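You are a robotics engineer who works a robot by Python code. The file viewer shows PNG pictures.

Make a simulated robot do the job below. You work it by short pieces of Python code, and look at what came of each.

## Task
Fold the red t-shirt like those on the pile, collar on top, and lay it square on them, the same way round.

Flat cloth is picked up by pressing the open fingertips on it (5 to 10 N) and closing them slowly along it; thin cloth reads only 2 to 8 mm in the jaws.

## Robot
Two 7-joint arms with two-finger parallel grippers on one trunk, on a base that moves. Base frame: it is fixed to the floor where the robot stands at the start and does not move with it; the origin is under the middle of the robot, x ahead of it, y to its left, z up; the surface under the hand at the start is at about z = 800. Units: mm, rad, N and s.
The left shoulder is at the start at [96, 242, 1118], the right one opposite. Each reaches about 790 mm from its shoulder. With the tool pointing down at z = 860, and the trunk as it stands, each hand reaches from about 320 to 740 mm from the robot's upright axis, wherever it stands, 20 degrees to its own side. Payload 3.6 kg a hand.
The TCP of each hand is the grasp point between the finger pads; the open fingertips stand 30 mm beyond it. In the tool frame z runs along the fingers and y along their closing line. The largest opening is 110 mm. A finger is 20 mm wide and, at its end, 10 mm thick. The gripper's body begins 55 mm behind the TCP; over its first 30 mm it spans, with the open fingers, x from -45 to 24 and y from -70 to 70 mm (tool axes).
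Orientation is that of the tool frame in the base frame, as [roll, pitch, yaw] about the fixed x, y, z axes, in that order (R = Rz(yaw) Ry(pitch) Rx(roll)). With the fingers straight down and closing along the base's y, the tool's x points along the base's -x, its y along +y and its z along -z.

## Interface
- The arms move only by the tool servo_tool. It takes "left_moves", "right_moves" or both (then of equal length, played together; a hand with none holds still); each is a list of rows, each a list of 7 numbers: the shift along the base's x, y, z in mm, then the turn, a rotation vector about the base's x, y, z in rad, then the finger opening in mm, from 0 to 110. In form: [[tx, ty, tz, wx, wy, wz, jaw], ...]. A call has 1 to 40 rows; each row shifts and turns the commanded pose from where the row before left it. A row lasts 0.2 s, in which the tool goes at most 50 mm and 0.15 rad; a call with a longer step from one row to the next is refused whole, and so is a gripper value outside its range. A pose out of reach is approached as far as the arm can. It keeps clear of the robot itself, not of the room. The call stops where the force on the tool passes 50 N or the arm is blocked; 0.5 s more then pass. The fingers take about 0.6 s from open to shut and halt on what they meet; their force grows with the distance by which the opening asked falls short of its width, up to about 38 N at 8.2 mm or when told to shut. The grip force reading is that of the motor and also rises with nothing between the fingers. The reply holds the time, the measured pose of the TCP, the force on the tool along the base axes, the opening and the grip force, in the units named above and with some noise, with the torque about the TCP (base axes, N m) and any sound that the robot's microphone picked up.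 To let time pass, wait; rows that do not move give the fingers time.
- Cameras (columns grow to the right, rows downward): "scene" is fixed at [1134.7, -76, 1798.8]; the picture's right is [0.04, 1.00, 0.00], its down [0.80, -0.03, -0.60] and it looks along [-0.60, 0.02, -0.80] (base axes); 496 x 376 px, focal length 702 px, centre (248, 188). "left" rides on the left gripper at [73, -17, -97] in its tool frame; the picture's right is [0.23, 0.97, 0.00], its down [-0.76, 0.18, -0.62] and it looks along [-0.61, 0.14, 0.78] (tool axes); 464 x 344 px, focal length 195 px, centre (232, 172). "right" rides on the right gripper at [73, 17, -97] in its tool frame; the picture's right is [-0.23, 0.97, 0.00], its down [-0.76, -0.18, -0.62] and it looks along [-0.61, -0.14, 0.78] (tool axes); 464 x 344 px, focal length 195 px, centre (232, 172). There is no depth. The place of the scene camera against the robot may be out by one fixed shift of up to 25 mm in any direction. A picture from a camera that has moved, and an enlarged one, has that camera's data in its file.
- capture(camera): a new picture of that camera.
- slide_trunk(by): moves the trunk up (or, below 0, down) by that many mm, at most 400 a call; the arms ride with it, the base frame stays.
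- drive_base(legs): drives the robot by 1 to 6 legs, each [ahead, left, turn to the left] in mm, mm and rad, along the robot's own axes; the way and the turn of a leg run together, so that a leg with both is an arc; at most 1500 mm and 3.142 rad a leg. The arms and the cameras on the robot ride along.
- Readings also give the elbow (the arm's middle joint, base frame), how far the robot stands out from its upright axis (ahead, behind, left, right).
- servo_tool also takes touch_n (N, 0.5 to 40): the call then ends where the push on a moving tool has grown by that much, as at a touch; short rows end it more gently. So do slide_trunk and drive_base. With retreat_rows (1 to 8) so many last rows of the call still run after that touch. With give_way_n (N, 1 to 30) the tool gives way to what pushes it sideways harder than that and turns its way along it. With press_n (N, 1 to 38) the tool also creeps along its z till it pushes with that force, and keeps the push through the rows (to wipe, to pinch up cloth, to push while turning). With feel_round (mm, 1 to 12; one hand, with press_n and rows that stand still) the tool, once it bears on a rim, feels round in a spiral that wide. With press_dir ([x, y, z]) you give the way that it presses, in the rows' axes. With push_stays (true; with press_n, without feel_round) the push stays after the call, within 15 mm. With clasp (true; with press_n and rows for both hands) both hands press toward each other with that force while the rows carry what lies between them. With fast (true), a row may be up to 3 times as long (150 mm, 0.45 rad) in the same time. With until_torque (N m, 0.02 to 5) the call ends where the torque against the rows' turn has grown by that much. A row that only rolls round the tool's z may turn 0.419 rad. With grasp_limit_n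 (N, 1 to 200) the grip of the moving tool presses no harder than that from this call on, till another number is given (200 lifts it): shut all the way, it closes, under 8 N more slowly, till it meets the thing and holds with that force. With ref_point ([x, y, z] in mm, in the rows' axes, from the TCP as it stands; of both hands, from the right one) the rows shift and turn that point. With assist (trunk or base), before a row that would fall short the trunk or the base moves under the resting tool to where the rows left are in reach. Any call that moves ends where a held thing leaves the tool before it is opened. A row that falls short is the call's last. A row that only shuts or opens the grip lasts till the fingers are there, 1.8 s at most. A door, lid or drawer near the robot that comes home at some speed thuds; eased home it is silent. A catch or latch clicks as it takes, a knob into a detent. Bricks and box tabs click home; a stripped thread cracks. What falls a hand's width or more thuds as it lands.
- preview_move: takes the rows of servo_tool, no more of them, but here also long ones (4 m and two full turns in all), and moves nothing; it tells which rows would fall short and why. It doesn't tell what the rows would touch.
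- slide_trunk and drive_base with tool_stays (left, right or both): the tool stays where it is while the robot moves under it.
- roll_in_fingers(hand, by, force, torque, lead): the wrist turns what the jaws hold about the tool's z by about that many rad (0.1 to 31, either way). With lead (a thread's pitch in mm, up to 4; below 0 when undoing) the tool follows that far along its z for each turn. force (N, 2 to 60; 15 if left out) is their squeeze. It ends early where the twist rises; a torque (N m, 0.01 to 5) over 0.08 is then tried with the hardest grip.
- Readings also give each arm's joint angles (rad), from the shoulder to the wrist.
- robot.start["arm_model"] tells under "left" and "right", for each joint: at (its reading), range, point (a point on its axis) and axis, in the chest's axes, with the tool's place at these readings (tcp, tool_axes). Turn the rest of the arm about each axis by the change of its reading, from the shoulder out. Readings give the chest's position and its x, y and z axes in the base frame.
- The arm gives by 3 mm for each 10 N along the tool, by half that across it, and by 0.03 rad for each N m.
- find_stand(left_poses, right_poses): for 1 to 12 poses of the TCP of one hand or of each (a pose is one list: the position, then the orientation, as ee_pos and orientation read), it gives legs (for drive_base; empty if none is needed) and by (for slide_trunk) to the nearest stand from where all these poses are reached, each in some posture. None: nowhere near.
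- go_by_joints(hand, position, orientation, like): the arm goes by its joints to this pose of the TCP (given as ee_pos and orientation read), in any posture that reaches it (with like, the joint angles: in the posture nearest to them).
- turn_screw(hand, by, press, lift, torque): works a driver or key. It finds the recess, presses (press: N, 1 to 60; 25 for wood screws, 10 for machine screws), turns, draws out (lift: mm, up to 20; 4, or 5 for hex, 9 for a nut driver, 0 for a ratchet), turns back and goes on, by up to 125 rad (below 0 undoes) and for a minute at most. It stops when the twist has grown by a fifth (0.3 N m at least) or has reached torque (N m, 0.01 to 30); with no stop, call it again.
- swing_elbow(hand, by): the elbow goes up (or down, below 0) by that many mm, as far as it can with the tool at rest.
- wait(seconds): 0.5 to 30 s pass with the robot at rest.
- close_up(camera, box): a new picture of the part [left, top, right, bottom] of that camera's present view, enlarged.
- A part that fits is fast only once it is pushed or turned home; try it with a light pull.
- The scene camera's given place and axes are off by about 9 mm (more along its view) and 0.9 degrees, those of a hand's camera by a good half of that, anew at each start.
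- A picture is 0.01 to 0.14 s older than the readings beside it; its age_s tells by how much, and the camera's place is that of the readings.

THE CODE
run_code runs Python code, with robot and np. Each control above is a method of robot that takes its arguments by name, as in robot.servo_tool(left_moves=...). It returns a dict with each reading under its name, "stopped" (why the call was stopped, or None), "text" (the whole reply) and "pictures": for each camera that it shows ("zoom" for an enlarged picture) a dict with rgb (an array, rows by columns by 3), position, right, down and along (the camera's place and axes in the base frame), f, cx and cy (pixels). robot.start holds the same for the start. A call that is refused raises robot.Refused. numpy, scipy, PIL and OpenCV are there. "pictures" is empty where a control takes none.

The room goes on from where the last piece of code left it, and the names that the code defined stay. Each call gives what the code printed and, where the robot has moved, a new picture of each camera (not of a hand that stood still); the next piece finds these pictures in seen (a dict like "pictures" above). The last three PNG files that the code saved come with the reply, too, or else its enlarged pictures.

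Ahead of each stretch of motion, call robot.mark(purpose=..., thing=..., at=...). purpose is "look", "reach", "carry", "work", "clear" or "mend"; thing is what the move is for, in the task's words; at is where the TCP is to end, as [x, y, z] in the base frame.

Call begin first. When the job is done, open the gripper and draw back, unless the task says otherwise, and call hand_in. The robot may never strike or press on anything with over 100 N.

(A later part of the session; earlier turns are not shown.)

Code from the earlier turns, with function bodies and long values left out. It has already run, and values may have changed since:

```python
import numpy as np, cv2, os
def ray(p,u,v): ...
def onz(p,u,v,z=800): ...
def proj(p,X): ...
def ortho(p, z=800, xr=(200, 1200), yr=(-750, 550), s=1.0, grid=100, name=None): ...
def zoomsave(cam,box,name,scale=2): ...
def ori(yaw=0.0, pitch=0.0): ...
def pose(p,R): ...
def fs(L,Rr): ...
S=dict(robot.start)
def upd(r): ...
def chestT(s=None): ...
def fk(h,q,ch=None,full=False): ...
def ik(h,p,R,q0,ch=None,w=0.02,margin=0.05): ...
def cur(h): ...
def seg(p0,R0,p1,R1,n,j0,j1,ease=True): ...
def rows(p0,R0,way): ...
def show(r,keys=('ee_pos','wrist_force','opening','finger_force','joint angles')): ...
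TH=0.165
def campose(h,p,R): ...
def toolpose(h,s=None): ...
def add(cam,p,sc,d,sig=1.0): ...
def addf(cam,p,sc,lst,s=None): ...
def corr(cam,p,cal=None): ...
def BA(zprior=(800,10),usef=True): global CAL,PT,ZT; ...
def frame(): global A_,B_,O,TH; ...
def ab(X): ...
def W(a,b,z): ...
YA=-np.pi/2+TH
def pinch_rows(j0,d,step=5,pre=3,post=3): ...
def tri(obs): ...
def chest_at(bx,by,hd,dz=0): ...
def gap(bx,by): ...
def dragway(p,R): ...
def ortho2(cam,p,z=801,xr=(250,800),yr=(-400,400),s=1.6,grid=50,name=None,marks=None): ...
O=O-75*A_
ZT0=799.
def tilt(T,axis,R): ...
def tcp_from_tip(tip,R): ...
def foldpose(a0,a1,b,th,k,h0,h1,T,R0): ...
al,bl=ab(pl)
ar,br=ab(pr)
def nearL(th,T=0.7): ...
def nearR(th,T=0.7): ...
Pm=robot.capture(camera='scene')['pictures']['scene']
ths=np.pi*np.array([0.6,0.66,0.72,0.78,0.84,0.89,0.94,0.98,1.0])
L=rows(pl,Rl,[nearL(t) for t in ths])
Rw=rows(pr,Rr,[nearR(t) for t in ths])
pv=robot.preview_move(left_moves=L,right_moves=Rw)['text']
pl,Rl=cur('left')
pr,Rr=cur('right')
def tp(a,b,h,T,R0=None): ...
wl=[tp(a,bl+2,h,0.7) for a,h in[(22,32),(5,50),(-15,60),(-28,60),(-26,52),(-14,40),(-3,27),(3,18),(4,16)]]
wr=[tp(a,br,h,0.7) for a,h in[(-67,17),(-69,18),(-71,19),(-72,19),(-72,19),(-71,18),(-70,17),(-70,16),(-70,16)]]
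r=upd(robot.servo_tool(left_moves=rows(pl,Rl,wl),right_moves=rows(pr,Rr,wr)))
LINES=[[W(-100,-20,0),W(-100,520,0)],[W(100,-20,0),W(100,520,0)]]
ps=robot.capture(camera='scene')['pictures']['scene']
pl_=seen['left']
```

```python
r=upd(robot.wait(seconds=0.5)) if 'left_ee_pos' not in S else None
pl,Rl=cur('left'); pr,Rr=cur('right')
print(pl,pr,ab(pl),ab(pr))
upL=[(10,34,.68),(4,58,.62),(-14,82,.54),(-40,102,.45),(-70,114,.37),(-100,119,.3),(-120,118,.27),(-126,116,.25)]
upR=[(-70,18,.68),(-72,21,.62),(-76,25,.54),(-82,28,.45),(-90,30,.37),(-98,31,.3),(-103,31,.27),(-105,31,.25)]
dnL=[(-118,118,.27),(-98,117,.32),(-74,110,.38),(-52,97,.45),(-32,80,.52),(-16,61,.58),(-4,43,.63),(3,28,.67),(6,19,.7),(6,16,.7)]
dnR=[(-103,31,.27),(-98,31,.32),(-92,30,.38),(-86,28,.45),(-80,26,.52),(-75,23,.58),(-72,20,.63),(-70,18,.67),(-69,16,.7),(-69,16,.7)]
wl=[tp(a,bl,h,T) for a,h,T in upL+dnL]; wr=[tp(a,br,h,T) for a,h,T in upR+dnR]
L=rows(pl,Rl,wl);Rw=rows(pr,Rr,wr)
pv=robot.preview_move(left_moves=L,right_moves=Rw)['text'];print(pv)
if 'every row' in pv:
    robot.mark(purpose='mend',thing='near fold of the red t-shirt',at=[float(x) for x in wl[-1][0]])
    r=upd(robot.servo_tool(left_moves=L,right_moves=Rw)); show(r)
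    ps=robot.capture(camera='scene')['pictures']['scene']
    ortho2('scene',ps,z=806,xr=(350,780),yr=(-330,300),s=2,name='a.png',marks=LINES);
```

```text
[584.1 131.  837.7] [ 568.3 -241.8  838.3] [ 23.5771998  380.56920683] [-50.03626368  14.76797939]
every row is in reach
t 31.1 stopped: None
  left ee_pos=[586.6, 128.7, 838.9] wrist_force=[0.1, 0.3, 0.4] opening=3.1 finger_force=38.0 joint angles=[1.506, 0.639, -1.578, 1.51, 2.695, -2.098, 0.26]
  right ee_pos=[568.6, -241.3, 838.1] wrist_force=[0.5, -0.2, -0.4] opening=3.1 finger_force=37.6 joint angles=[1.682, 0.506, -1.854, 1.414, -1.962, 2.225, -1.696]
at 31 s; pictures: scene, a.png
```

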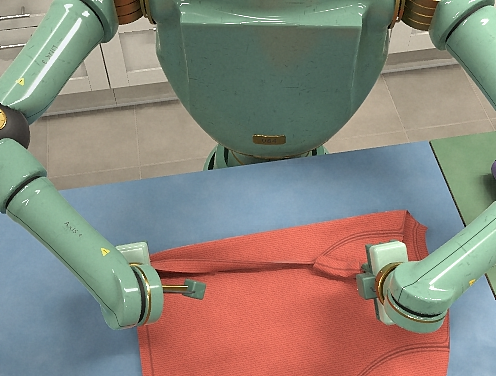

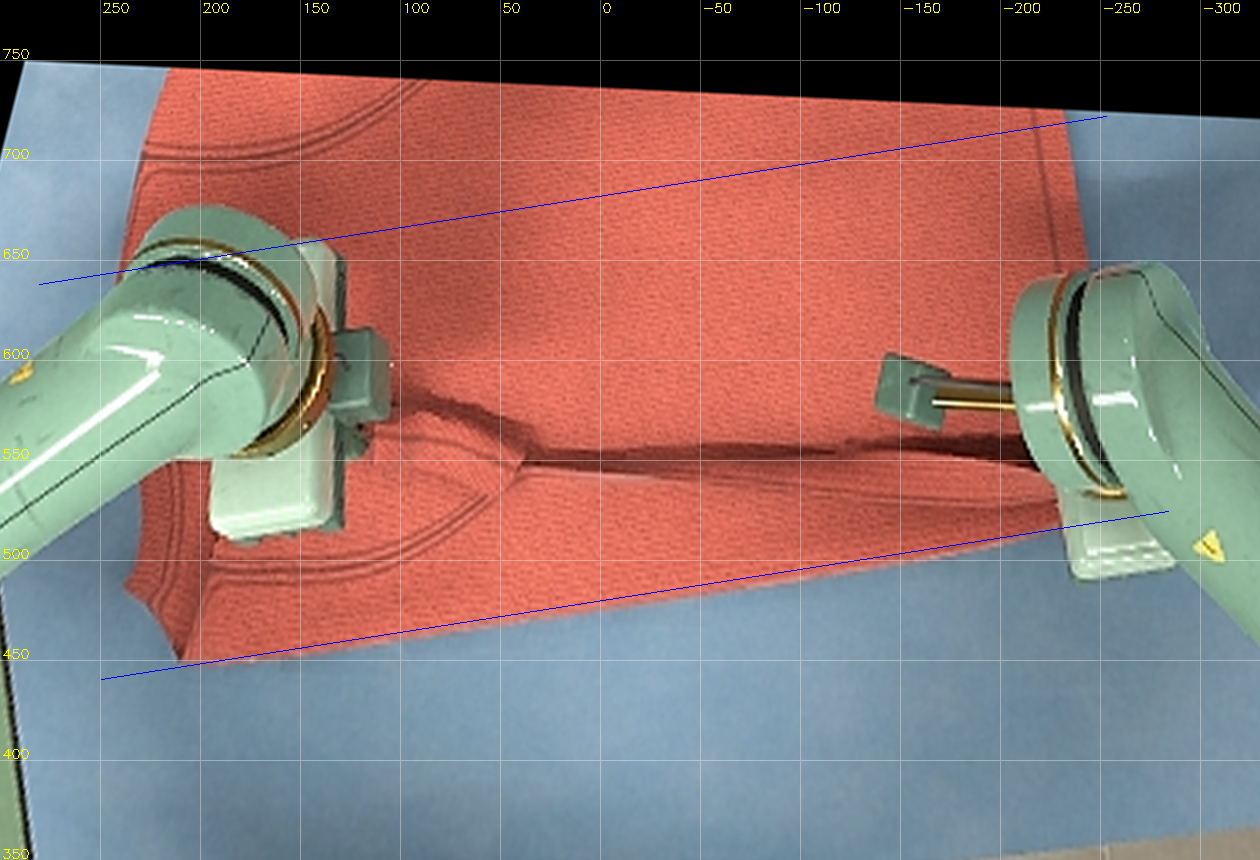

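```python
pl,Rl=cur('left'); pr,Rr=cur('right')
def release(p,R,j=24):
    z=R.as_matrix()[:,2]
    return [(p+[0,0,2],R,12),(p+[0,0,5],R,j),(p+[0,0,5]-z*8,R,j),(p+[0,0,5]-z*25,R,j),(p+[0,0,5]-z*48,R,j)]
gl=W(285-26,381,862); gr=W(184.4-23,15,862)
wl=release(pl,Rl); wr=release(pr,Rr)
def via(p0,R0,p1,R1,n,j0,j1,lift=0):
    w=seg(p0,R0,p1,R1,n,j0,j1)
    return [(p+[0,0,lift*np.sin(np.pi*(i+1)/n)],R,j) for i,(p,R,j) in enumerate(w)]
wl2=via(wl[-1][0],Rl,gl,ori(YA),9,24,34,20); wr2=via(wr[-1][0],Rr,gr,ori(YA),9,24,34,20)
L=rows(pl,Rl,wl+wl2);Rw=rows(pr,Rr,wr+wr2)
pv=robot.preview_move(left_moves=L+[[0,0,-34,0,0,0,34]],right_moves=Rw+[[0,0,-34,0,0,0,34]])['text'];print(pv,gl,gr)
if 'every row' in pv:
    robot.mark(purpose='clear',thing='near fold of the red t-shirt',at=[float(x) for x in wl[-1][0]])
    r=upd(robot.servo_tool(left_moves=L[:5],right_moves=Rw[:5])); show(r)
    robot.mark(purpose='reach',thing='far sleeve and far hem corner of the red t-shirt',at=[float(x) for x in gl])
    r=upd(robot.servo_tool(left_moves=L[5:],right_moves=Rw[5:])); show(r)
    ps=robot.capture(camera='scene')['pictures']['scene']
    ortho2('scene',ps,z=806,xr=(350,780),yr=(-330,300),s=2,name='a.png',marks=LINES);
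```

```text
every row is in reach [816.58853314 168.05620588 862.        ] [ 777.12505909 -208.67233594  862.        ]
t 33.3 stopped: None
  left ee_pos=[616.9, 133.4, 880.4] wrist_force=[0.0, 0.4, 0.1] opening=24.1 finger_force=0.1 joint angles=[1.623, 0.607, -1.609, 1.403, 2.85, -2.217, 0.286]
  right ee_pos=[598.7, -237.4, 879.6] wrist_force=[0.8, -0.1, -0.1] opening=24.5 finger_force=0.0 joint angles=[1.792, 0.433, -1.904, 1.293, -1.934, 2.328, -1.836]
t 36.1 stopped: None
  left ee_pos=[816.0, 167.8, 861.1] wrist_force=[-0.1, 0.0, -0.2] opening=32.9 finger_force=0.1 joint angles=[1.583, 0.389, -1.367, 0.866, 1.948, -1.881, -0.281]
  right ee_pos=[776.4, -209.2, 861.1] wrist_force=[0.0, 0.3, -0.2] opening=34.3 finger_force=0.1 joint angles=[1.696, 0.251, -1.649, 0.883, -2.114, 1.737, -1.707]
at 36 s; pictures: scene, right, left, a.png
```

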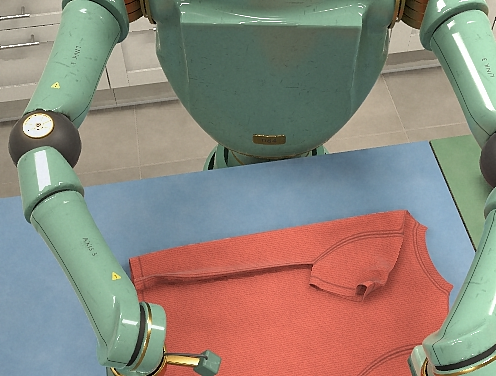

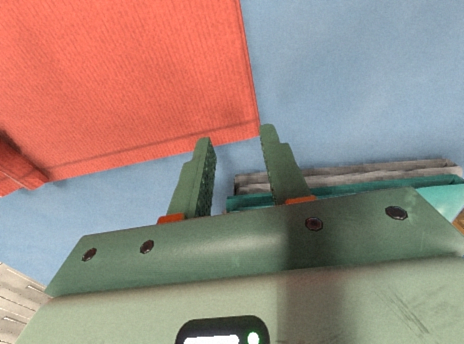

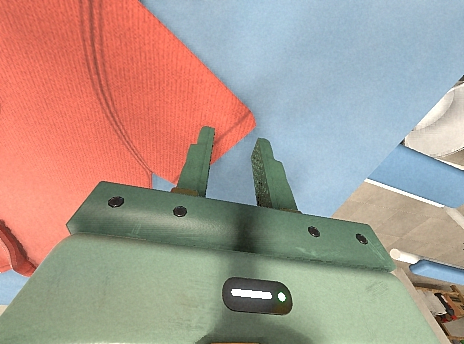

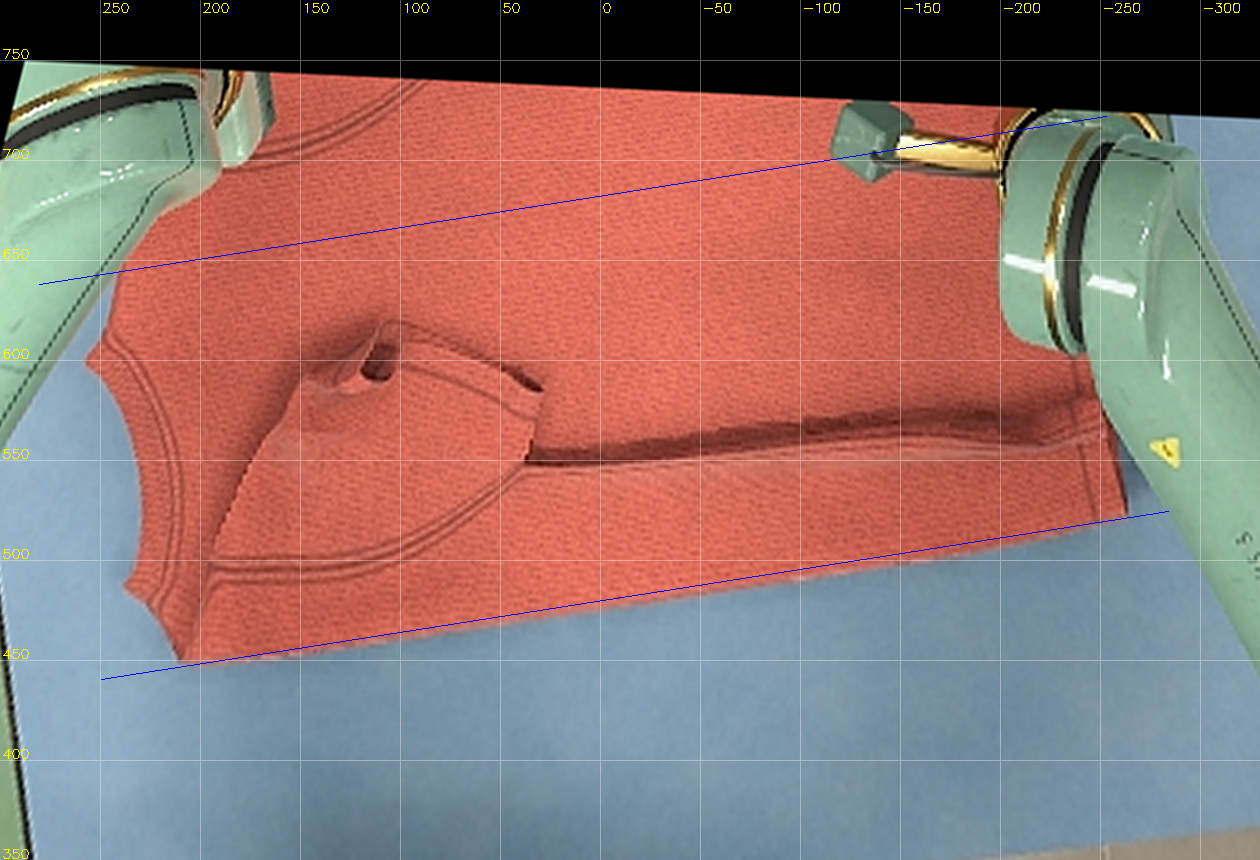

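```python
P4=dict(seen);S4=dict(S)
zs5=zoomsave('scene',[120,195,440,345],'a.png',2.5)
zl5=zoomsave('left',[160,80,320,200],'b.png',2)
zr5=zoomsave('right',[160,80,320,200],'c.png',2)
```

```text
at 36 s; pictures: a.png, b.png, c.png
```

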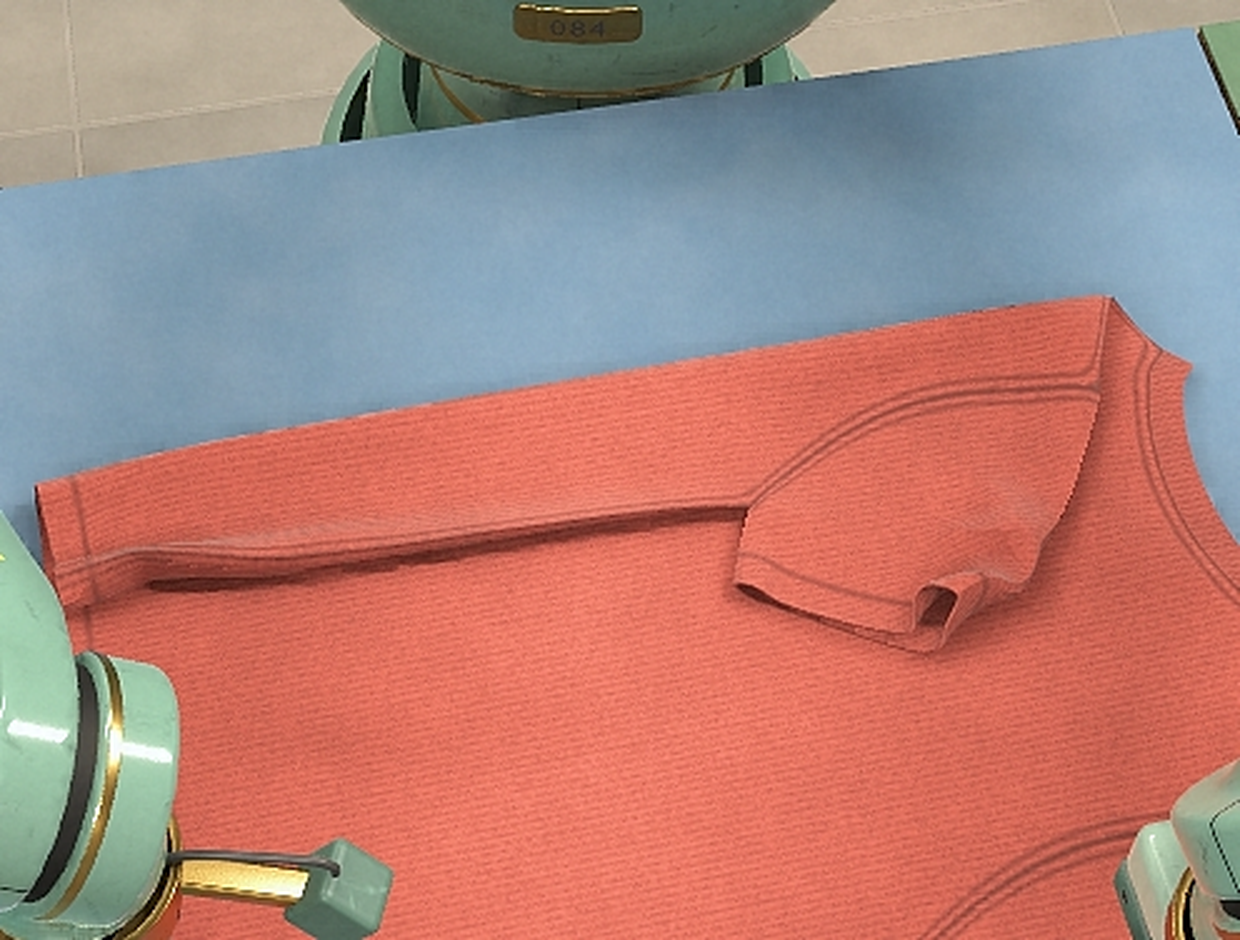

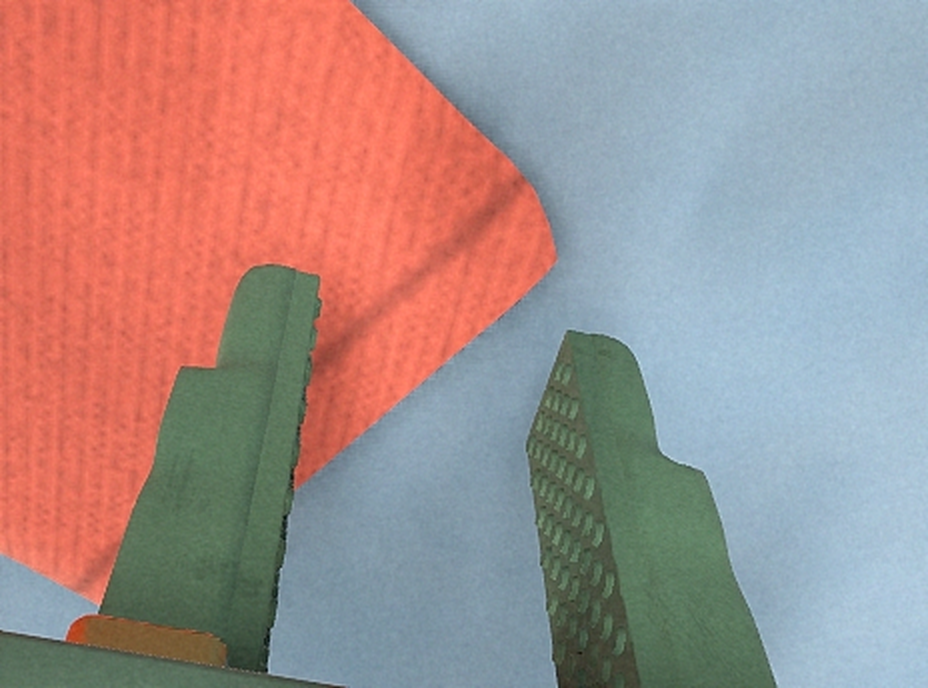

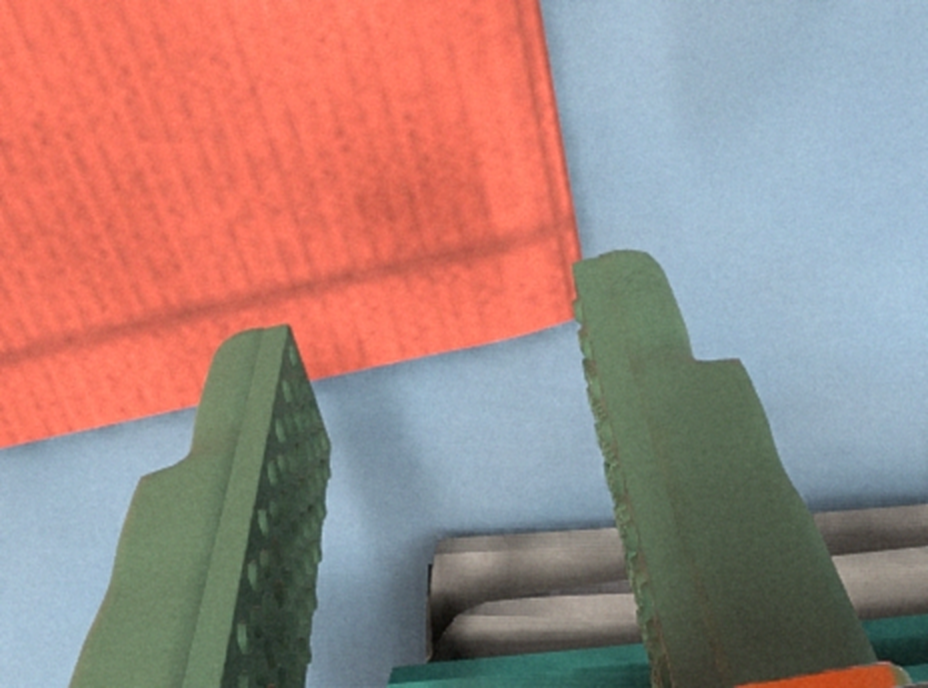

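```python
stf=onz(corr('left',zl5),556/2,262/2,801); hf=onz(corr('right',zr5),588/2,319/2,801)
print(ab(stf),ab(hf),ab(cur('left')[0]),ab(cur('right')[0]))
print('armpit far',ab(onz(corr('left',P4['left']),153,174,801)))
print('pile grey corner',onz(corr('right',zr5),438/2,538/2,803))
for nm,uv in dict(hemcorner=(35,485),shoulder=(1110,296),armpit=(748,508),mid=(500,390),CN=(1192,364),flapedge=(65,600)).items():
    print(nm,np.round(ab(onz(corr('scene',zs5),uv[0]/2.5,uv[1]/2.5,805)),1))
```

```text
[279.93186216 387.11968949] [182.7797916   -1.52535484] [258.37877026 380.83848742] [160.60166948  14.59157813]
armpit far [182.23905088 303.88875293]
pile grey corner [ 773.74936343 -263.55739104  803.        ]
hemcorner [-99.7   0.1]
shoulder [-99.1 479.4]
armpit [-26.6 294.6]
mid [-106.1  203.8]
CN [-57.2 502.5]
flapedge [-41.8   6.9]
at 36 s; pictures: none, as the robot has not moved
```

```python
gl=W(254,385,834); gr=W(160,14,834)
pl,Rl=cur('left'); pr,Rr=cur('right')
wl=seg(pl,Rl,gl,ori(YA),3,34,34); wr=seg(pr,Rr,gr,ori(YA),3,34,34)
robot.mark(purpose='reach',thing='pinch the far sleeve and far hem corner of the red t-shirt',at=[float(gl[0]),float(gl[1]),830.])
r=upd(robot.servo_tool(left_moves=rows(pl,Rl,wl),right_moves=rows(pr,Rr,wr))); show(r)
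dn=[[0,0,-2,0,0,0,34]]*6
r=upd(robot.servo_tool(left_moves=dn,right_moves=dn,touch_n=3)); show(r)
za=zoomsave('left',[180,100,300,190],'a.png',2)
zb=zoomsave('right',[180,100,300,190],'b.png',2)
```

```text
t 37.1 stopped: None
  left ee_pos=[812.0, 170.8, 833.9] wrist_force=[0.0, 0.1, -0.2] opening=32.9 finger_force=0.1 joint angles=[1.534, 0.396, -1.367, 0.871, 1.899, -1.822, -0.302]
  right ee_pos=[776.1, -209.2, 834.5] wrist_force=[0.3, 0.3, 0.2] opening=34.3 finger_force=0.0 joint angles=[1.646, 0.239, -1.644, 0.848, -2.11, 1.682, -1.705]
t 38.4 stopped: stopped in row 4 (right hand): the force on the tool changed by as much as was asked; the commanded pose now lies on the row's line, as far along as the tool got
  left ee_pos=[811.7, 171.0, 829.9] wrist_force=[0.1, 0.0, 0.0] opening=32.9 finger_force=0.0 joint angles=[1.527, 0.394, -1.365, 0.866, 1.89, -1.813, -0.311]
  right ee_pos=[776.4, -209.7, 831.2] wrist_force=[-0.5, 0.3, 1.2] opening=30.4 finger_force=0.8 joint angles=[1.641, 0.234, -1.646, 0.834, -2.107, 1.679, -1.709]
at 38 s; pictures: scene, right, left, a.png, b.png
```

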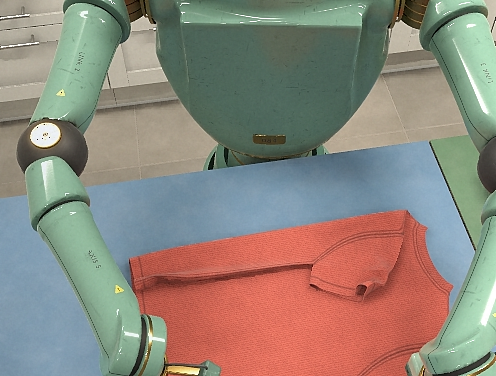

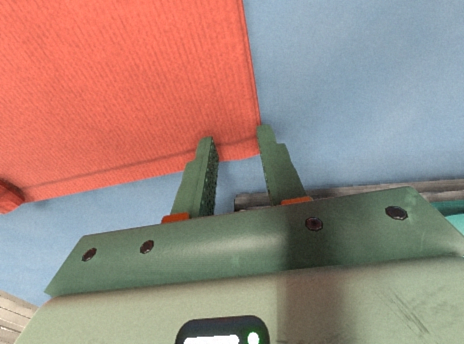

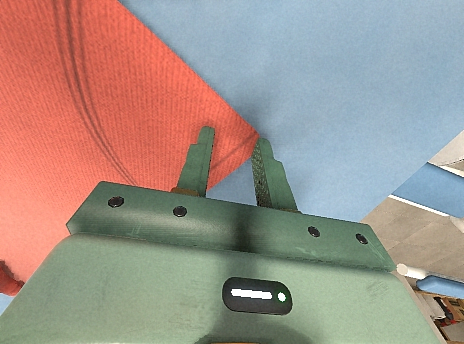

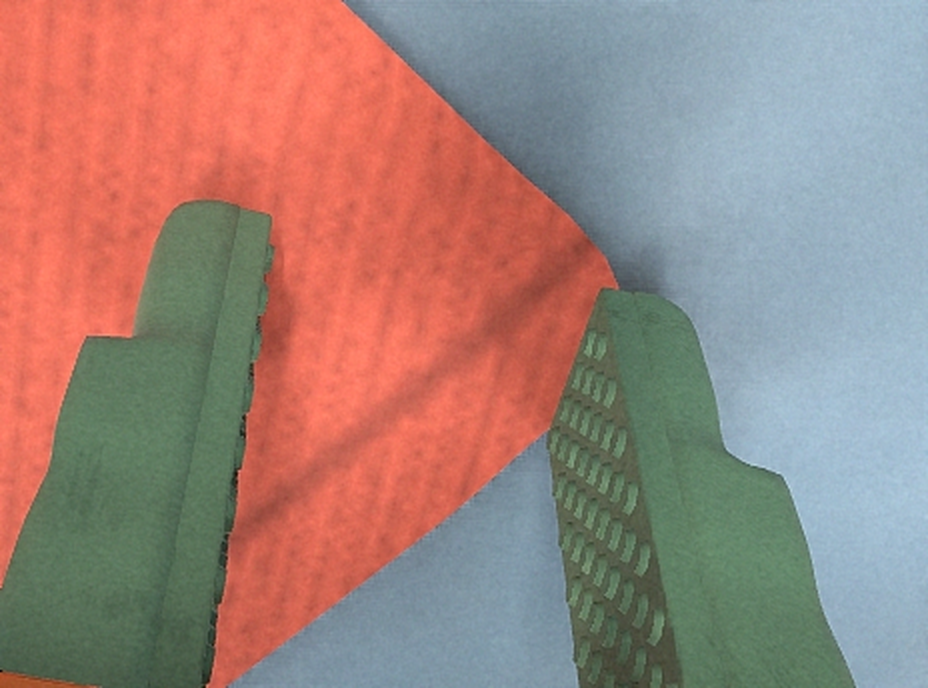

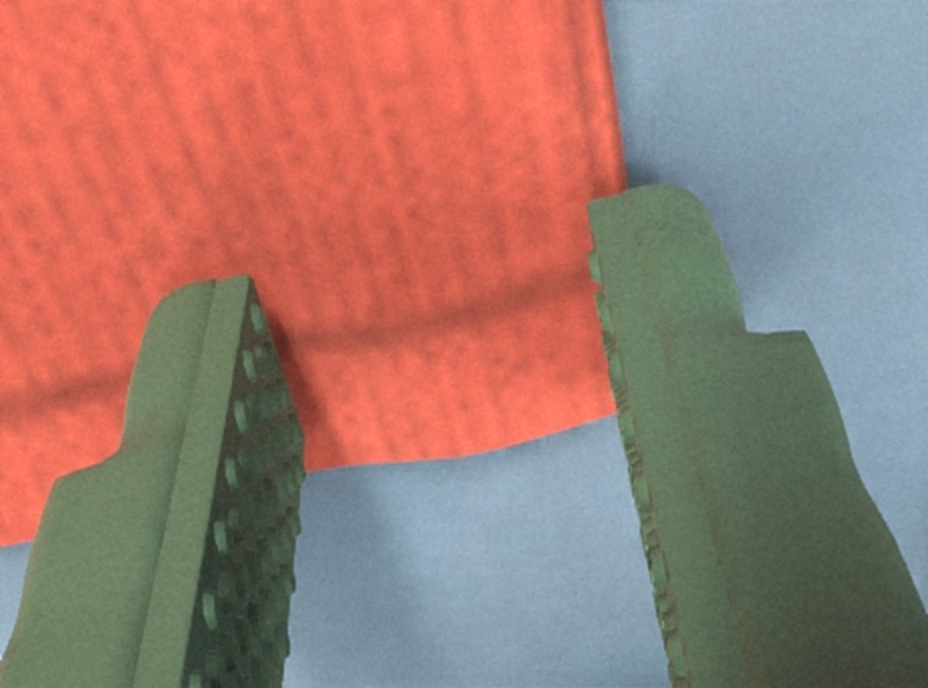

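```python
def pinch2(j0,d,n=6,pre=4,post=3,comp=True):
    out=[[0,0,0,0,0,0,float(j0)]]*pre
    for i in range(1,n+1):
        j=j0*(1-i/n); k=(j0/n/2 if i<n else 0.5) if comp else 0
        out.append([float(d[0]*k),float(d[1]*k),0,0,0,0,float(j)])
    return out+[[0,0,0,0,0,0,0]]*post
r=upd(robot.servo_tool(left_moves=pinch2(33,-A_),right_moves=pinch2(30.4,-A_),press_n=7)); show(r)
print(ab(cur('left')[0]),ab(cur('right')[0]))
za=zoomsave('left',[160,80,320,200],'a.png',2)
zb=zoomsave('right',[160,80,320,200],'b.png',2)
```

```text
t 46.5 stopped: None
  left ee_pos=[797.5, 168.8, 828.3] wrist_force=[0.9, 0.4, 8.4] opening=3.1 finger_force=38.2 joint angles=[1.508, 0.454, -1.367, 1.0, 1.885, -1.806, -0.241]
  right ee_pos=[764.2, -211.5, 830.7] wrist_force=[1.8, 0.6, 6.2] opening=4.9 finger_force=8.6 joint angles=[1.641, 0.29, -1.649, 0.949, -2.121, 1.67, -1.642]
[240.2596788  384.70481965] [148.19238551  14.21785159]
at 47 s; pictures: scene, right, left, a.png, b.png
```

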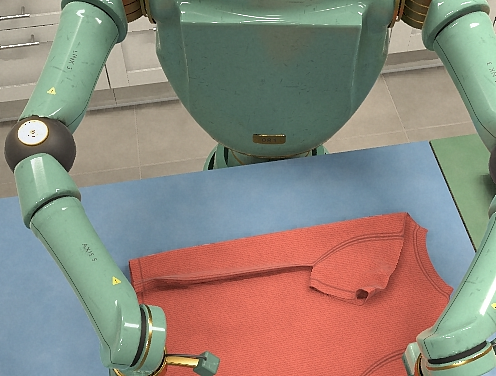

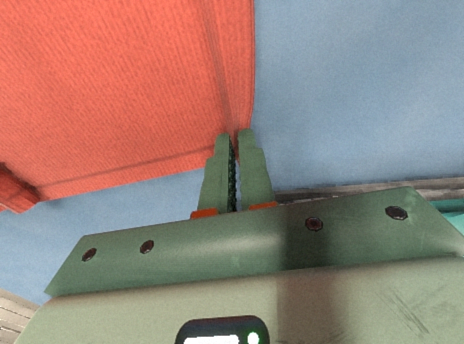

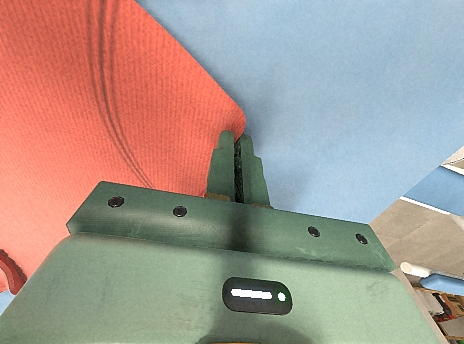

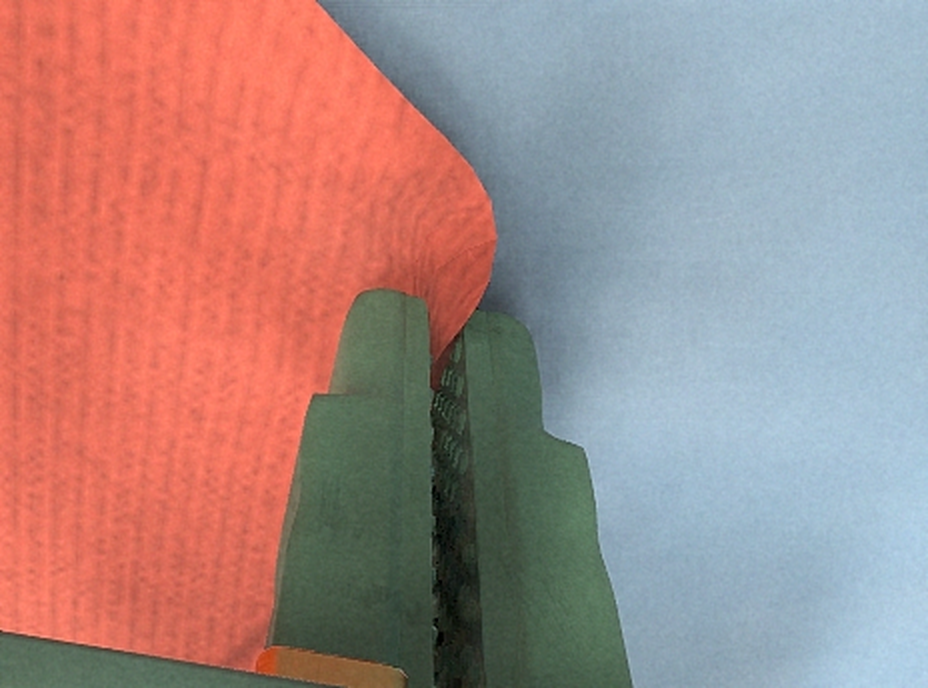

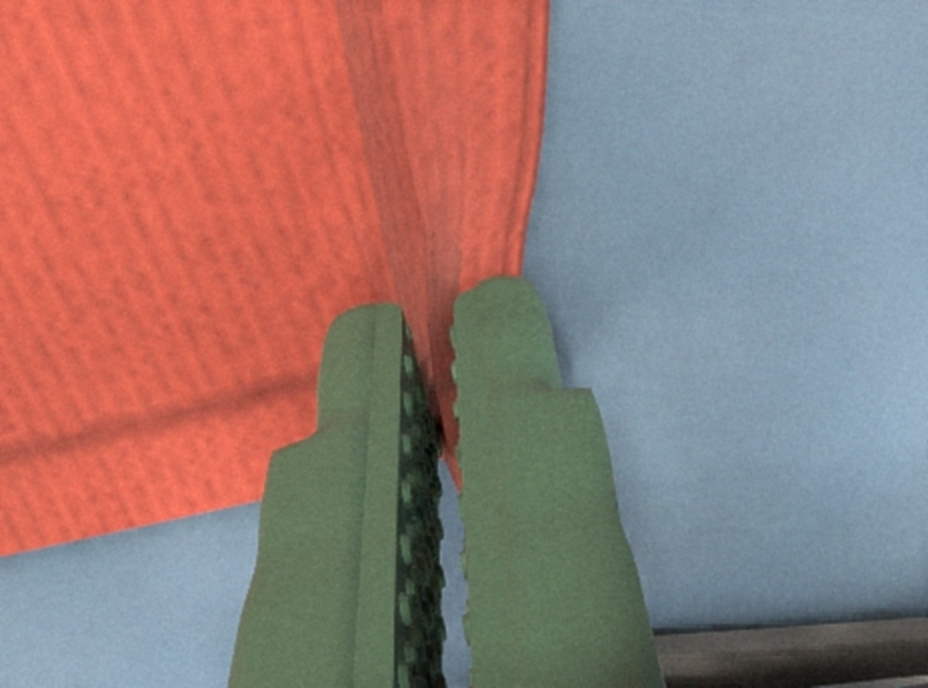

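```python
r=upd(robot.servo_tool(left_moves=[[0,0,0,0,0,0,0]]*2,right_moves=[[0,0,0,0,0,0,0]]*2)); show(r)
zb=zoomsave('right',[160,80,320,200],'b.png',2)
ps=robot.capture(camera='scene')['pictures']['scene']
ortho2('scene',ps,z=805,xr=(350,780),yr=(-330,300),s=2,name='a.png',marks=LINES);
```

```text
t 47.0 stopped: None
  left ee_pos=[797.5, 168.8, 828.3] wrist_force=[0.8, 0.6, 8.0] opening=3.1 finger_force=37.4 joint angles=[1.508, 0.454, -1.367, 1.0, 1.885, -1.806, -0.241]
  right ee_pos=[764.2, -211.5, 830.7] wrist_force=[1.7, 0.5, 6.2] opening=4.9 finger_force=8.6 joint angles=[1.641, 0.29, -1.649, 0.949, -2.121, 1.672, -1.642]
at 47 s; pictures: scene, b.png, a.png
```

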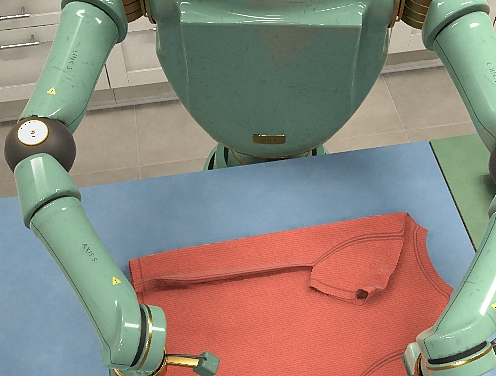

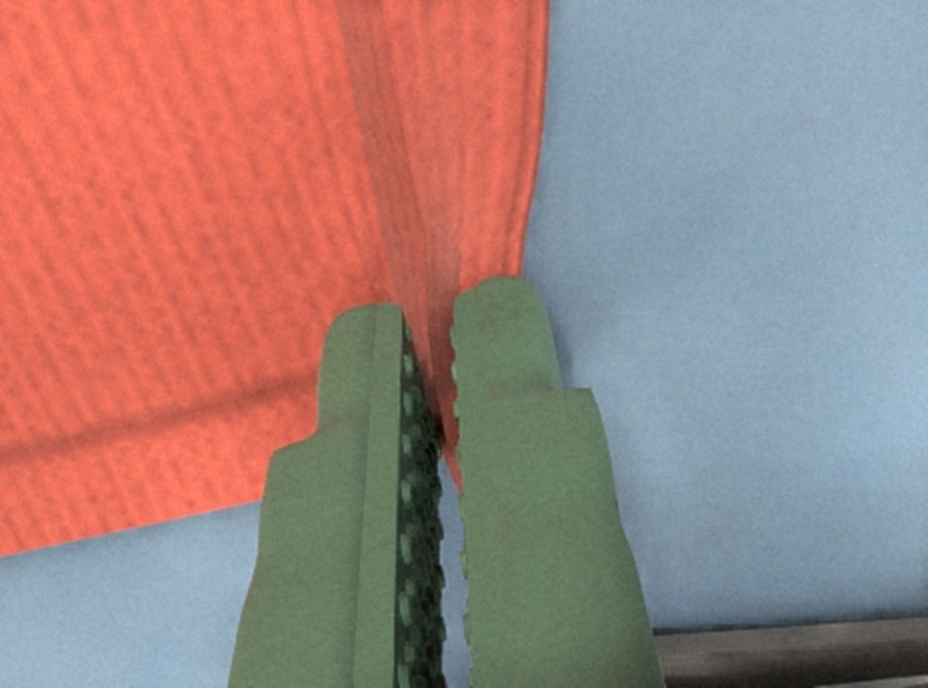

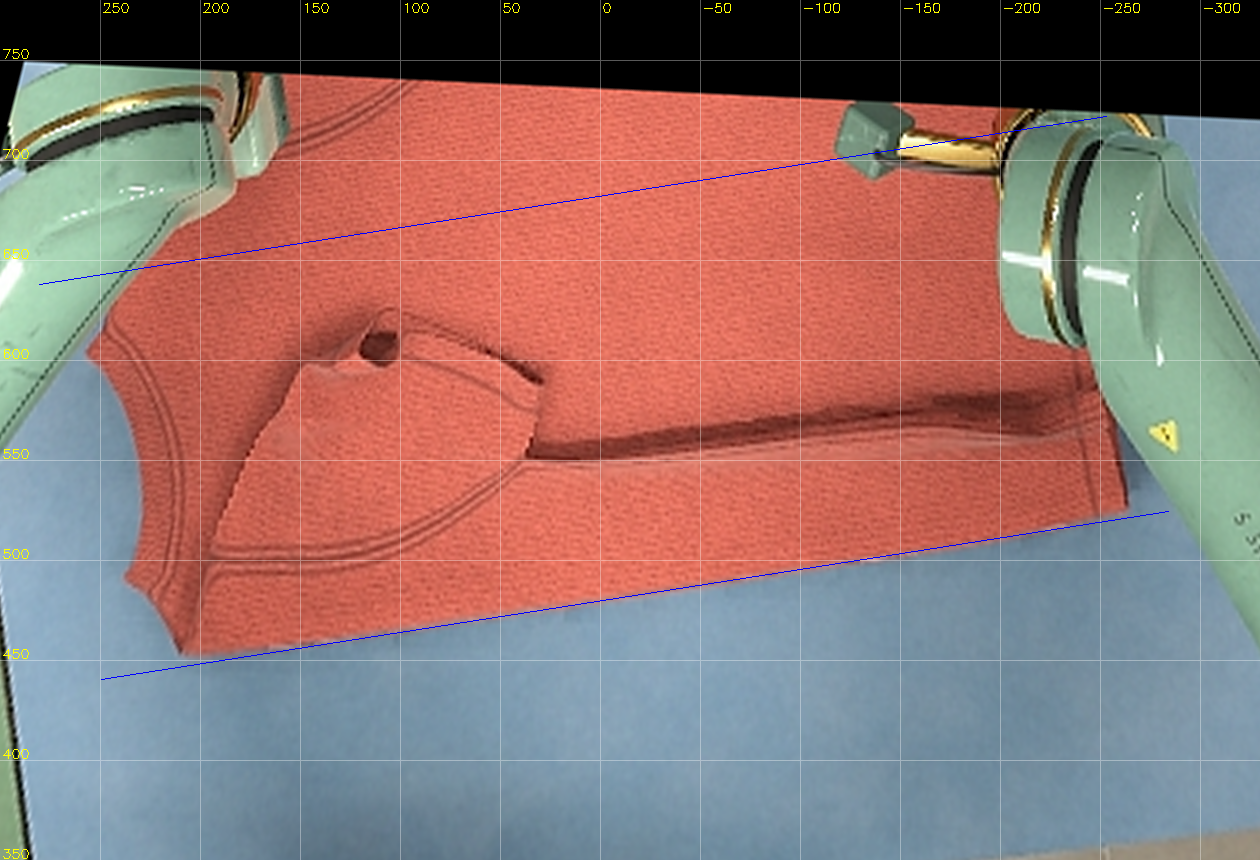

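```python
O=O+4*A_
LINES=[[W(-100,-20,0),W(-100,520,0)],[W(100,-20,0),W(100,520,0)]]
pl,Rl=cur('left'); pr,Rr=cur('right')
al,bl=ab(pl); ar,br=ab(pr); print(al,bl,ar,br)
def farL(th): return foldpose(al,-22,bl,th,0.86,4,24,-0.8,ori(YA))
def farR(th): return foldpose(ar,57,br,th,0.7,5,16,-0.8,ori(YA))
ths=np.pi*np.array([0.02,0.06,0.11,0.17,0.23,0.29,0.35,0.41,0.47,0.53,0.59,0.65,0.71,0.77,0.83,0.88,0.93,0.97,1.0])
L=rows(pl,Rl,[farL(t) for t in ths]); Rw=rows(pr,Rr,[farR(t) for t in ths])
pv=robot.preview_move(left_moves=L,right_moves=Rw)['text'];print(pv)
if 'every row' in pv:
    robot.mark(purpose='work',thing='fold the far side of the red t-shirt in',at=[float(x) for x in farL(np.pi)[0]])
    r=upd(robot.servo_tool(left_moves=L,right_moves=Rw)); show(r)
    ps=robot.capture(camera='scene')['pictures']['scene']
    ortho2('scene',ps,z=805,xr=(350,780),yr=(-330,300),s=2,name='a.png',marks=LINES);
```

```text
236.25967880486763 384.7048196507296 144.19238551353695 14.217851585713735
left hand would fall short: row 14, 15, 16, 17 (row 14: joint 4 at its end (1 is at the shoulder); short by 16.0 mm and 0.035 rad; the last pose is in reach with the trunk moved by 50.0 mm; with assist the robot looks for a place from which the rows are in reach)
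right hand would fall short: row 17, 18, 19 (row 17: joint 5 at its end (1 is at the shoulder); short by 4.0 mm and 0.035 rad; another posture of the arm reaches the last pose; with assist the robot looks for a place from which the rows are in reach)
at 47 s; pictures: scene
```

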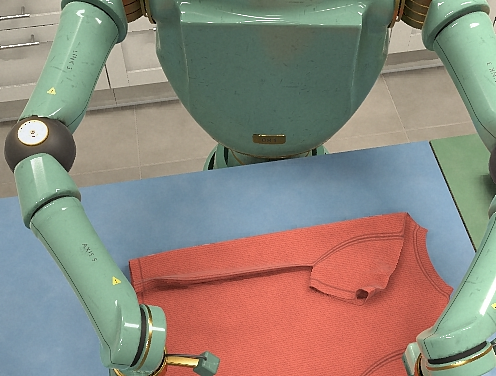

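```python
ok=False
for Tl,Tr in [(-0.6,-0.68),(-0.5,-0.6),(-0.4,-0.5)]:
    farL=lambda th: foldpose(al,-22,bl,th,0.86,4,24,Tl,ori(YA))
    farR=lambda th: foldpose(ar,57,br,th,0.7,5,16,Tr,ori(YA))
    L=rows(pl,Rl,[farL(t) for t in ths]); Rw=rows(pr,Rr,[farR(t) for t in ths])
    pv=robot.preview_move(left_moves=L,right_moves=Rw)['text'];print(Tl,Tr,pv)
    if 'every row' in pv: ok=True;break
if ok:
    robot.mark(purpose='work',thing='fold the far side of the red t-shirt in',at=[float(x) for x in farL(np.pi)[0]])
    r=upd(robot.servo_tool(left_moves=L,right_moves=Rw)); show(r)
    ps=robot.capture(camera='scene')['pictures']['scene']
    ortho2('scene',ps,z=805,xr=(350,780),yr=(-330,300),s=2,name='a.png',marks=LINES);
```

```text
-0.6 -0.68 left hand would fall short: row 15, 16, 17 (row 15: joint 4 at its end (1 is at the shoulder); short by 9.0 mm and 0.017 rad; the last pose is in reach with the trunk moved by 50.0 mm; with assist the robot looks for a place from which the rows are in reach)
-0.5 -0.6 left hand would fall short: row 17 (row 17: joint 4 at its end (1 is at the shoulder); short by 17.0 mm and 0.035 rad; the last pose is in reach with the trunk moved by 50.0 mm; with assist the robot looks for a place from which the rows are in reach)
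-0.4 -0.5 every row is in reach
t 51.3 stopped: None
  left ee_pos=[530.2, 126.8, 846.8] wrist_force=[-0.2, -0.4, -0.3] opening=3.1 finger_force=38.0 joint angles=[1.555, 0.764, -1.768, 2.482, 1.51, -2.028, 1.094]
  right ee_pos=[663.5, -227.8, 838.0] wrist_force=[0.2, 0.1, 0.2] opening=4.5 finger_force=7.6 joint angles=[1.511, 0.82, -1.614, 1.988, -2.663, 1.367, -0.878]
at 51 s; pictures: scene, right, left, a.png
```

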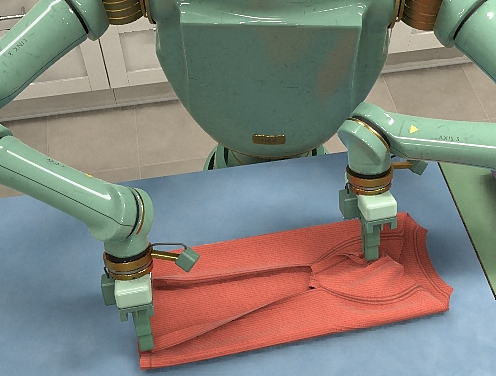

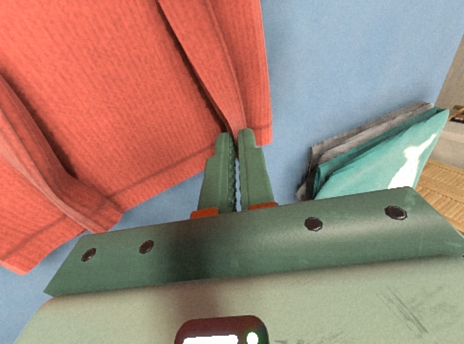

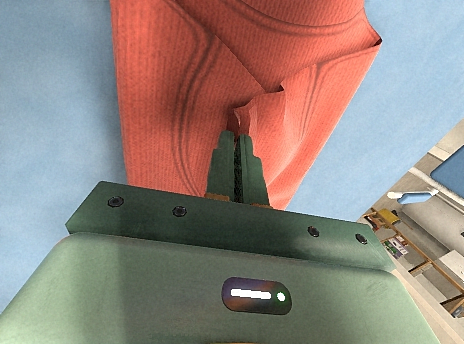

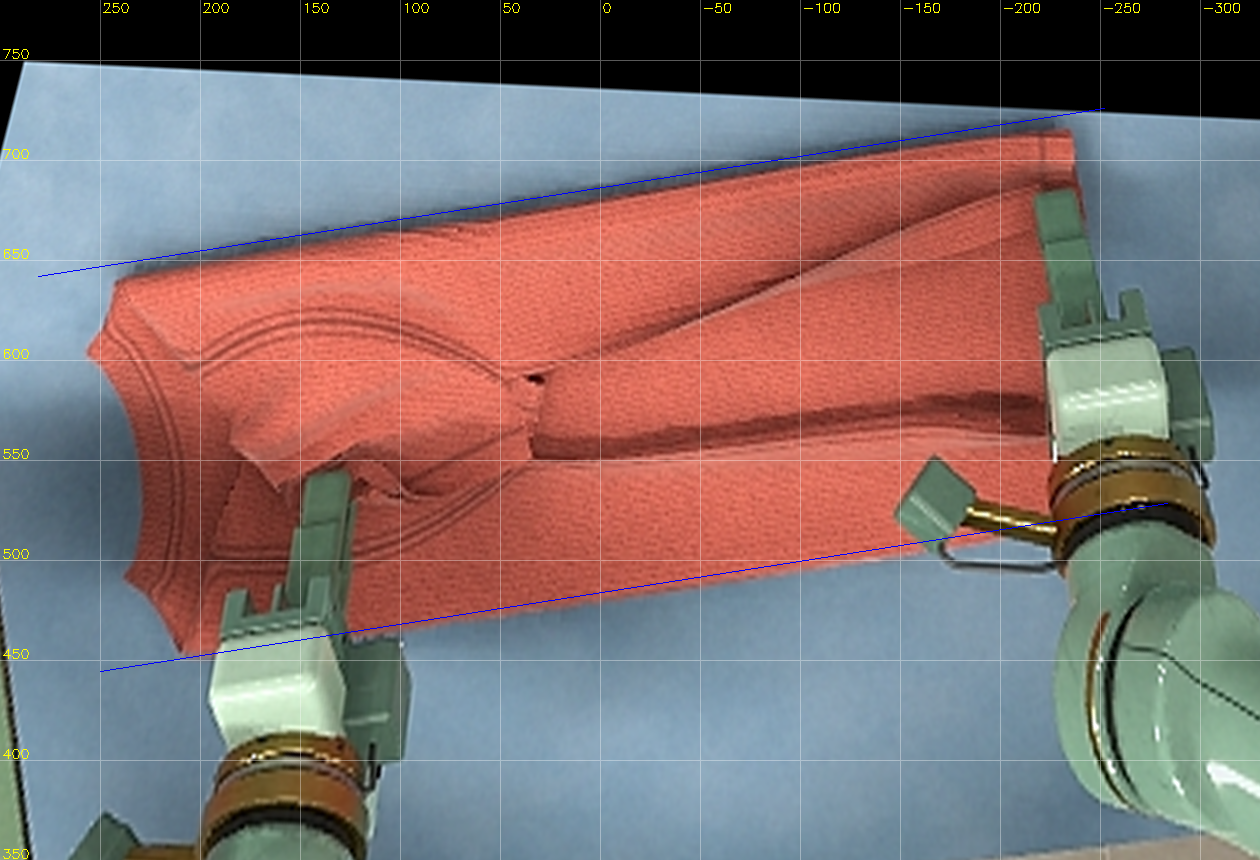

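```python
def hempose(a,th,b0=32,b1=448,k=0.72,h0=4,h1=25,T=0.55,yaw=None):
    s=th/np.pi; m=(b0+b1)/2; R_=(b1-b0)/2
    tip=W(a,m-R_*np.cos(th),ZT0+h0+(h1-h0)*s+k*R_*np.sin(th))
    R=tilt(-T*s,A_,ori(TH if yaw is None else yaw))
    return tcp_from_tip(tip,R),R,0
def ikpath(h,way,q,ch):
    out=[]
    for p,R,_ in way:
        q,e,eo=ik(h,p,R,q,ch,margin=0.08); out.append((q,e,eo,fk(h,q,ch,True)[2]))
    return out
for st,tr in [((140,-12,-0.084),(0,.5)),((140,-110,-0.084),(0,.5)),((140,-12,-0.4),(0,.5)),((140,-12,0.55),(.5,1)),((120,120,0.3),(.5,1)),((110,200,0.12),(.5,1))]:
    ch=chest_at(*st); print(st,'gap',round(gap(*st[:2])))
    for h,a in(('left',-80),('right',76)):
        o=ikpath(h,[hempose(a,t*np.pi) for t in np.linspace(*tr,3)],np.array(S[h+'_joint angles']),ch)
        for q,e,eo,pts in o: print('   ',h,np.round(q,2),round(e,1),round(eo,2),'elbow',np.round(pts[3]))
```

```text
(140, -12, -0.084) gap 183
    left [ 1.5  -0.32 -1.57  1.19  1.87 -1.86  2.34] 9.1 0.02 elbow [ 518.   72. 1037.]
    left [ 1.69 -0.07 -1.44  1.65  2.07 -1.93  2.56] 0.0 0.0 elbow [ 558.  146. 1094.]
    left [ 1.71  0.46 -1.29  2.25  2.16 -1.89  2.62] 0.0 0.0 elbow [ 555.  311. 1106.]
    right [ 1.9   0.41 -2.07  1.43 -1.77  1.35 -2.82] 0.0 0.0 elbow [ 500. -387. 1138.]
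    right [ 2.14  0.23 -2.05  1.45 -1.73  1.61 -2.77] 0.0 0.0 elbow [ 505. -330. 1213.]
    right [ 2.2  -0.26 -2.    1.07 -1.72  1.89 -2.81] 0.0 0.0 elbow [ 497. -179. 1225.]
(140, -110, -0.084) gap 195
    left [ 1.61 -0.03 -1.69  1.59  1.94 -1.76  2.42] 0.0 0.0 elbow [ 556.   58. 1060.]
    left [ 1.8   0.26 -1.54  1.99  2.1  -1.77  2.52] 0.0 0.0 elbow [ 567.  148. 1124.]
    left [ 1.81  0.86 -1.36  2.43  2.22 -1.73  2.35] 0.0 0.0 elbow [ 497.  322. 1130.]
    right [ 1.86  0.17 -2.02  1.3  -1.76  1.39 -2.7 ] 0.0 0.0 elbow [ 523. -412. 1129.]
    right [ 2.09 -0.04 -1.99  1.22 -1.72  1.68 -2.74] 0.0 0.0 elbow [ 517. -344. 1199.]
    right [ 1.93 -0.32 -1.57  1.   -2.34  2.2  -2.85] 42.7 0.09 elbow [ 507. -257. 1161.]
(140, -12, -0.4) gap 183
    left [ 1.63  0.08 -1.7   1.56  1.95 -1.72  2.58] 0.0 0.0 elbow [ 605.   50. 1068.]
    left [ 1.85  0.35 -1.59  2.    2.08 -1.73  2.74] 0.0 0.0 elbow [ 631.  131. 1137.]
    left [ 1.51  0.77 -1.    2.43  2.38 -2.18  2.92] 23.0 0.05 elbow [ 617.  265. 1068.]
    right [ 1.9  -0.1  -2.15  1.09 -1.57  1.27 -2.92] 18.9 0.08 elbow [ 439. -339. 1137.]
    right [ 2.12 -0.26 -2.08  1.08 -1.57  1.53 -2.92] 15.8 0.06 elbow [ 434. -286. 1203.]
    right [ 1.96 -0.32 -1.57  1.18 -2.26  2.04 -2.9 ] 69.9 0.15 elbow [ 443. -265. 1168.]
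(140, -12, 0.55) gap 183
    left [ 1.88 -0.25 -1.46  1.61  2.19 -1.65  1.97] 0.0 0.0 elbow [ 400.  307. 1150.]
    left [ 1.65  0.28 -1.41  1.98  2.09 -1.59  1.76] 0.0 0.0 elbow [ 324.  454. 1082.]
    left [ 1.32  0.53 -1.39  1.97  1.9  -1.43  1.36] 0.0 0.0 elbow [244. 491. 996.]
    right [ 2.25  0.79 -1.98  1.95 -2.01  2.06 -2.37] 0.0 0.0 elbow [ 639. -226. 1216.]
    right [ 2.04  0.23 -1.92  1.45 -2.05  2.16 -2.37] 0.0 0.0 elbow [ 628.  -49. 1188.]
    right [ 1.8  -0.14 -2.07  0.9  -2.09  2.16 -2.51] 0.0 0.0 elbow [ 572.   50. 1108.]
(120, 120, 0.3) gap 188
    left [ 2.01 -0.32 -1.57  1.48  2.18 -1.44  2.07] 15.4 0.03 elbow [ 443.  341. 1182.]
    left [ 1.85  0.17 -1.61  2.    1.94 -1.31  2.06] 0.0 0.0 elbow [ 429.  495. 1139.]
    left [ 1.54  0.46 -1.69  2.12  1.58 -1.1   1.82] 0.0 0.0 elbow [ 375.  571. 1043.]
    right [ 2.32  0.75 -2.09  1.88 -1.98  1.94 -2.63] 0.0 0.0 elbow [ 548. -204. 1231.]
    right [ 2.09  0.25 -1.96  1.57 -2.04  2.07 -2.48] 0.0 0.0 elbow [ 581.  -43. 1202.]
    right [ 1.86 -0.09 -2.08  1.18 -2.1   2.05 -2.48] 0.0 0.0 elbow [ 561.   59. 1127.]
(110, 200, 0.12) gap 188
    left [ 1.98 -0.32 -1.57  1.38  2.13 -1.45  2.16] 26.5 0.05 elbow [ 469.  360. 1174.]
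    left [ 1.87  0.12 -1.62  1.96  1.87 -1.32  2.28] 0.0 0.0 elbow [ 484.  498. 1142.]
    left [ 1.54  0.41 -1.71  2.14  1.42 -1.12  2.15] 0.0 0.0 elbow [ 449.  583. 1043.]
    right [ 2.34  0.64 -2.16  1.74 -1.9   1.81 -2.81] 0.0 0.0 elbow [ 485. -166. 1245.]
    right [ 2.15  0.18 -2.04  1.54 -1.96  1.94 -2.58] 0.0 0.0 elbow [ 530.  -24. 1218.]
    right [ 1.91 -0.14 -2.15  1.22 -2.03  1.93 -2.53] 0.0 0.0 elbow [ 528.   75. 1141.]
at 51 s; pictures: none, as the robot has not moved
```

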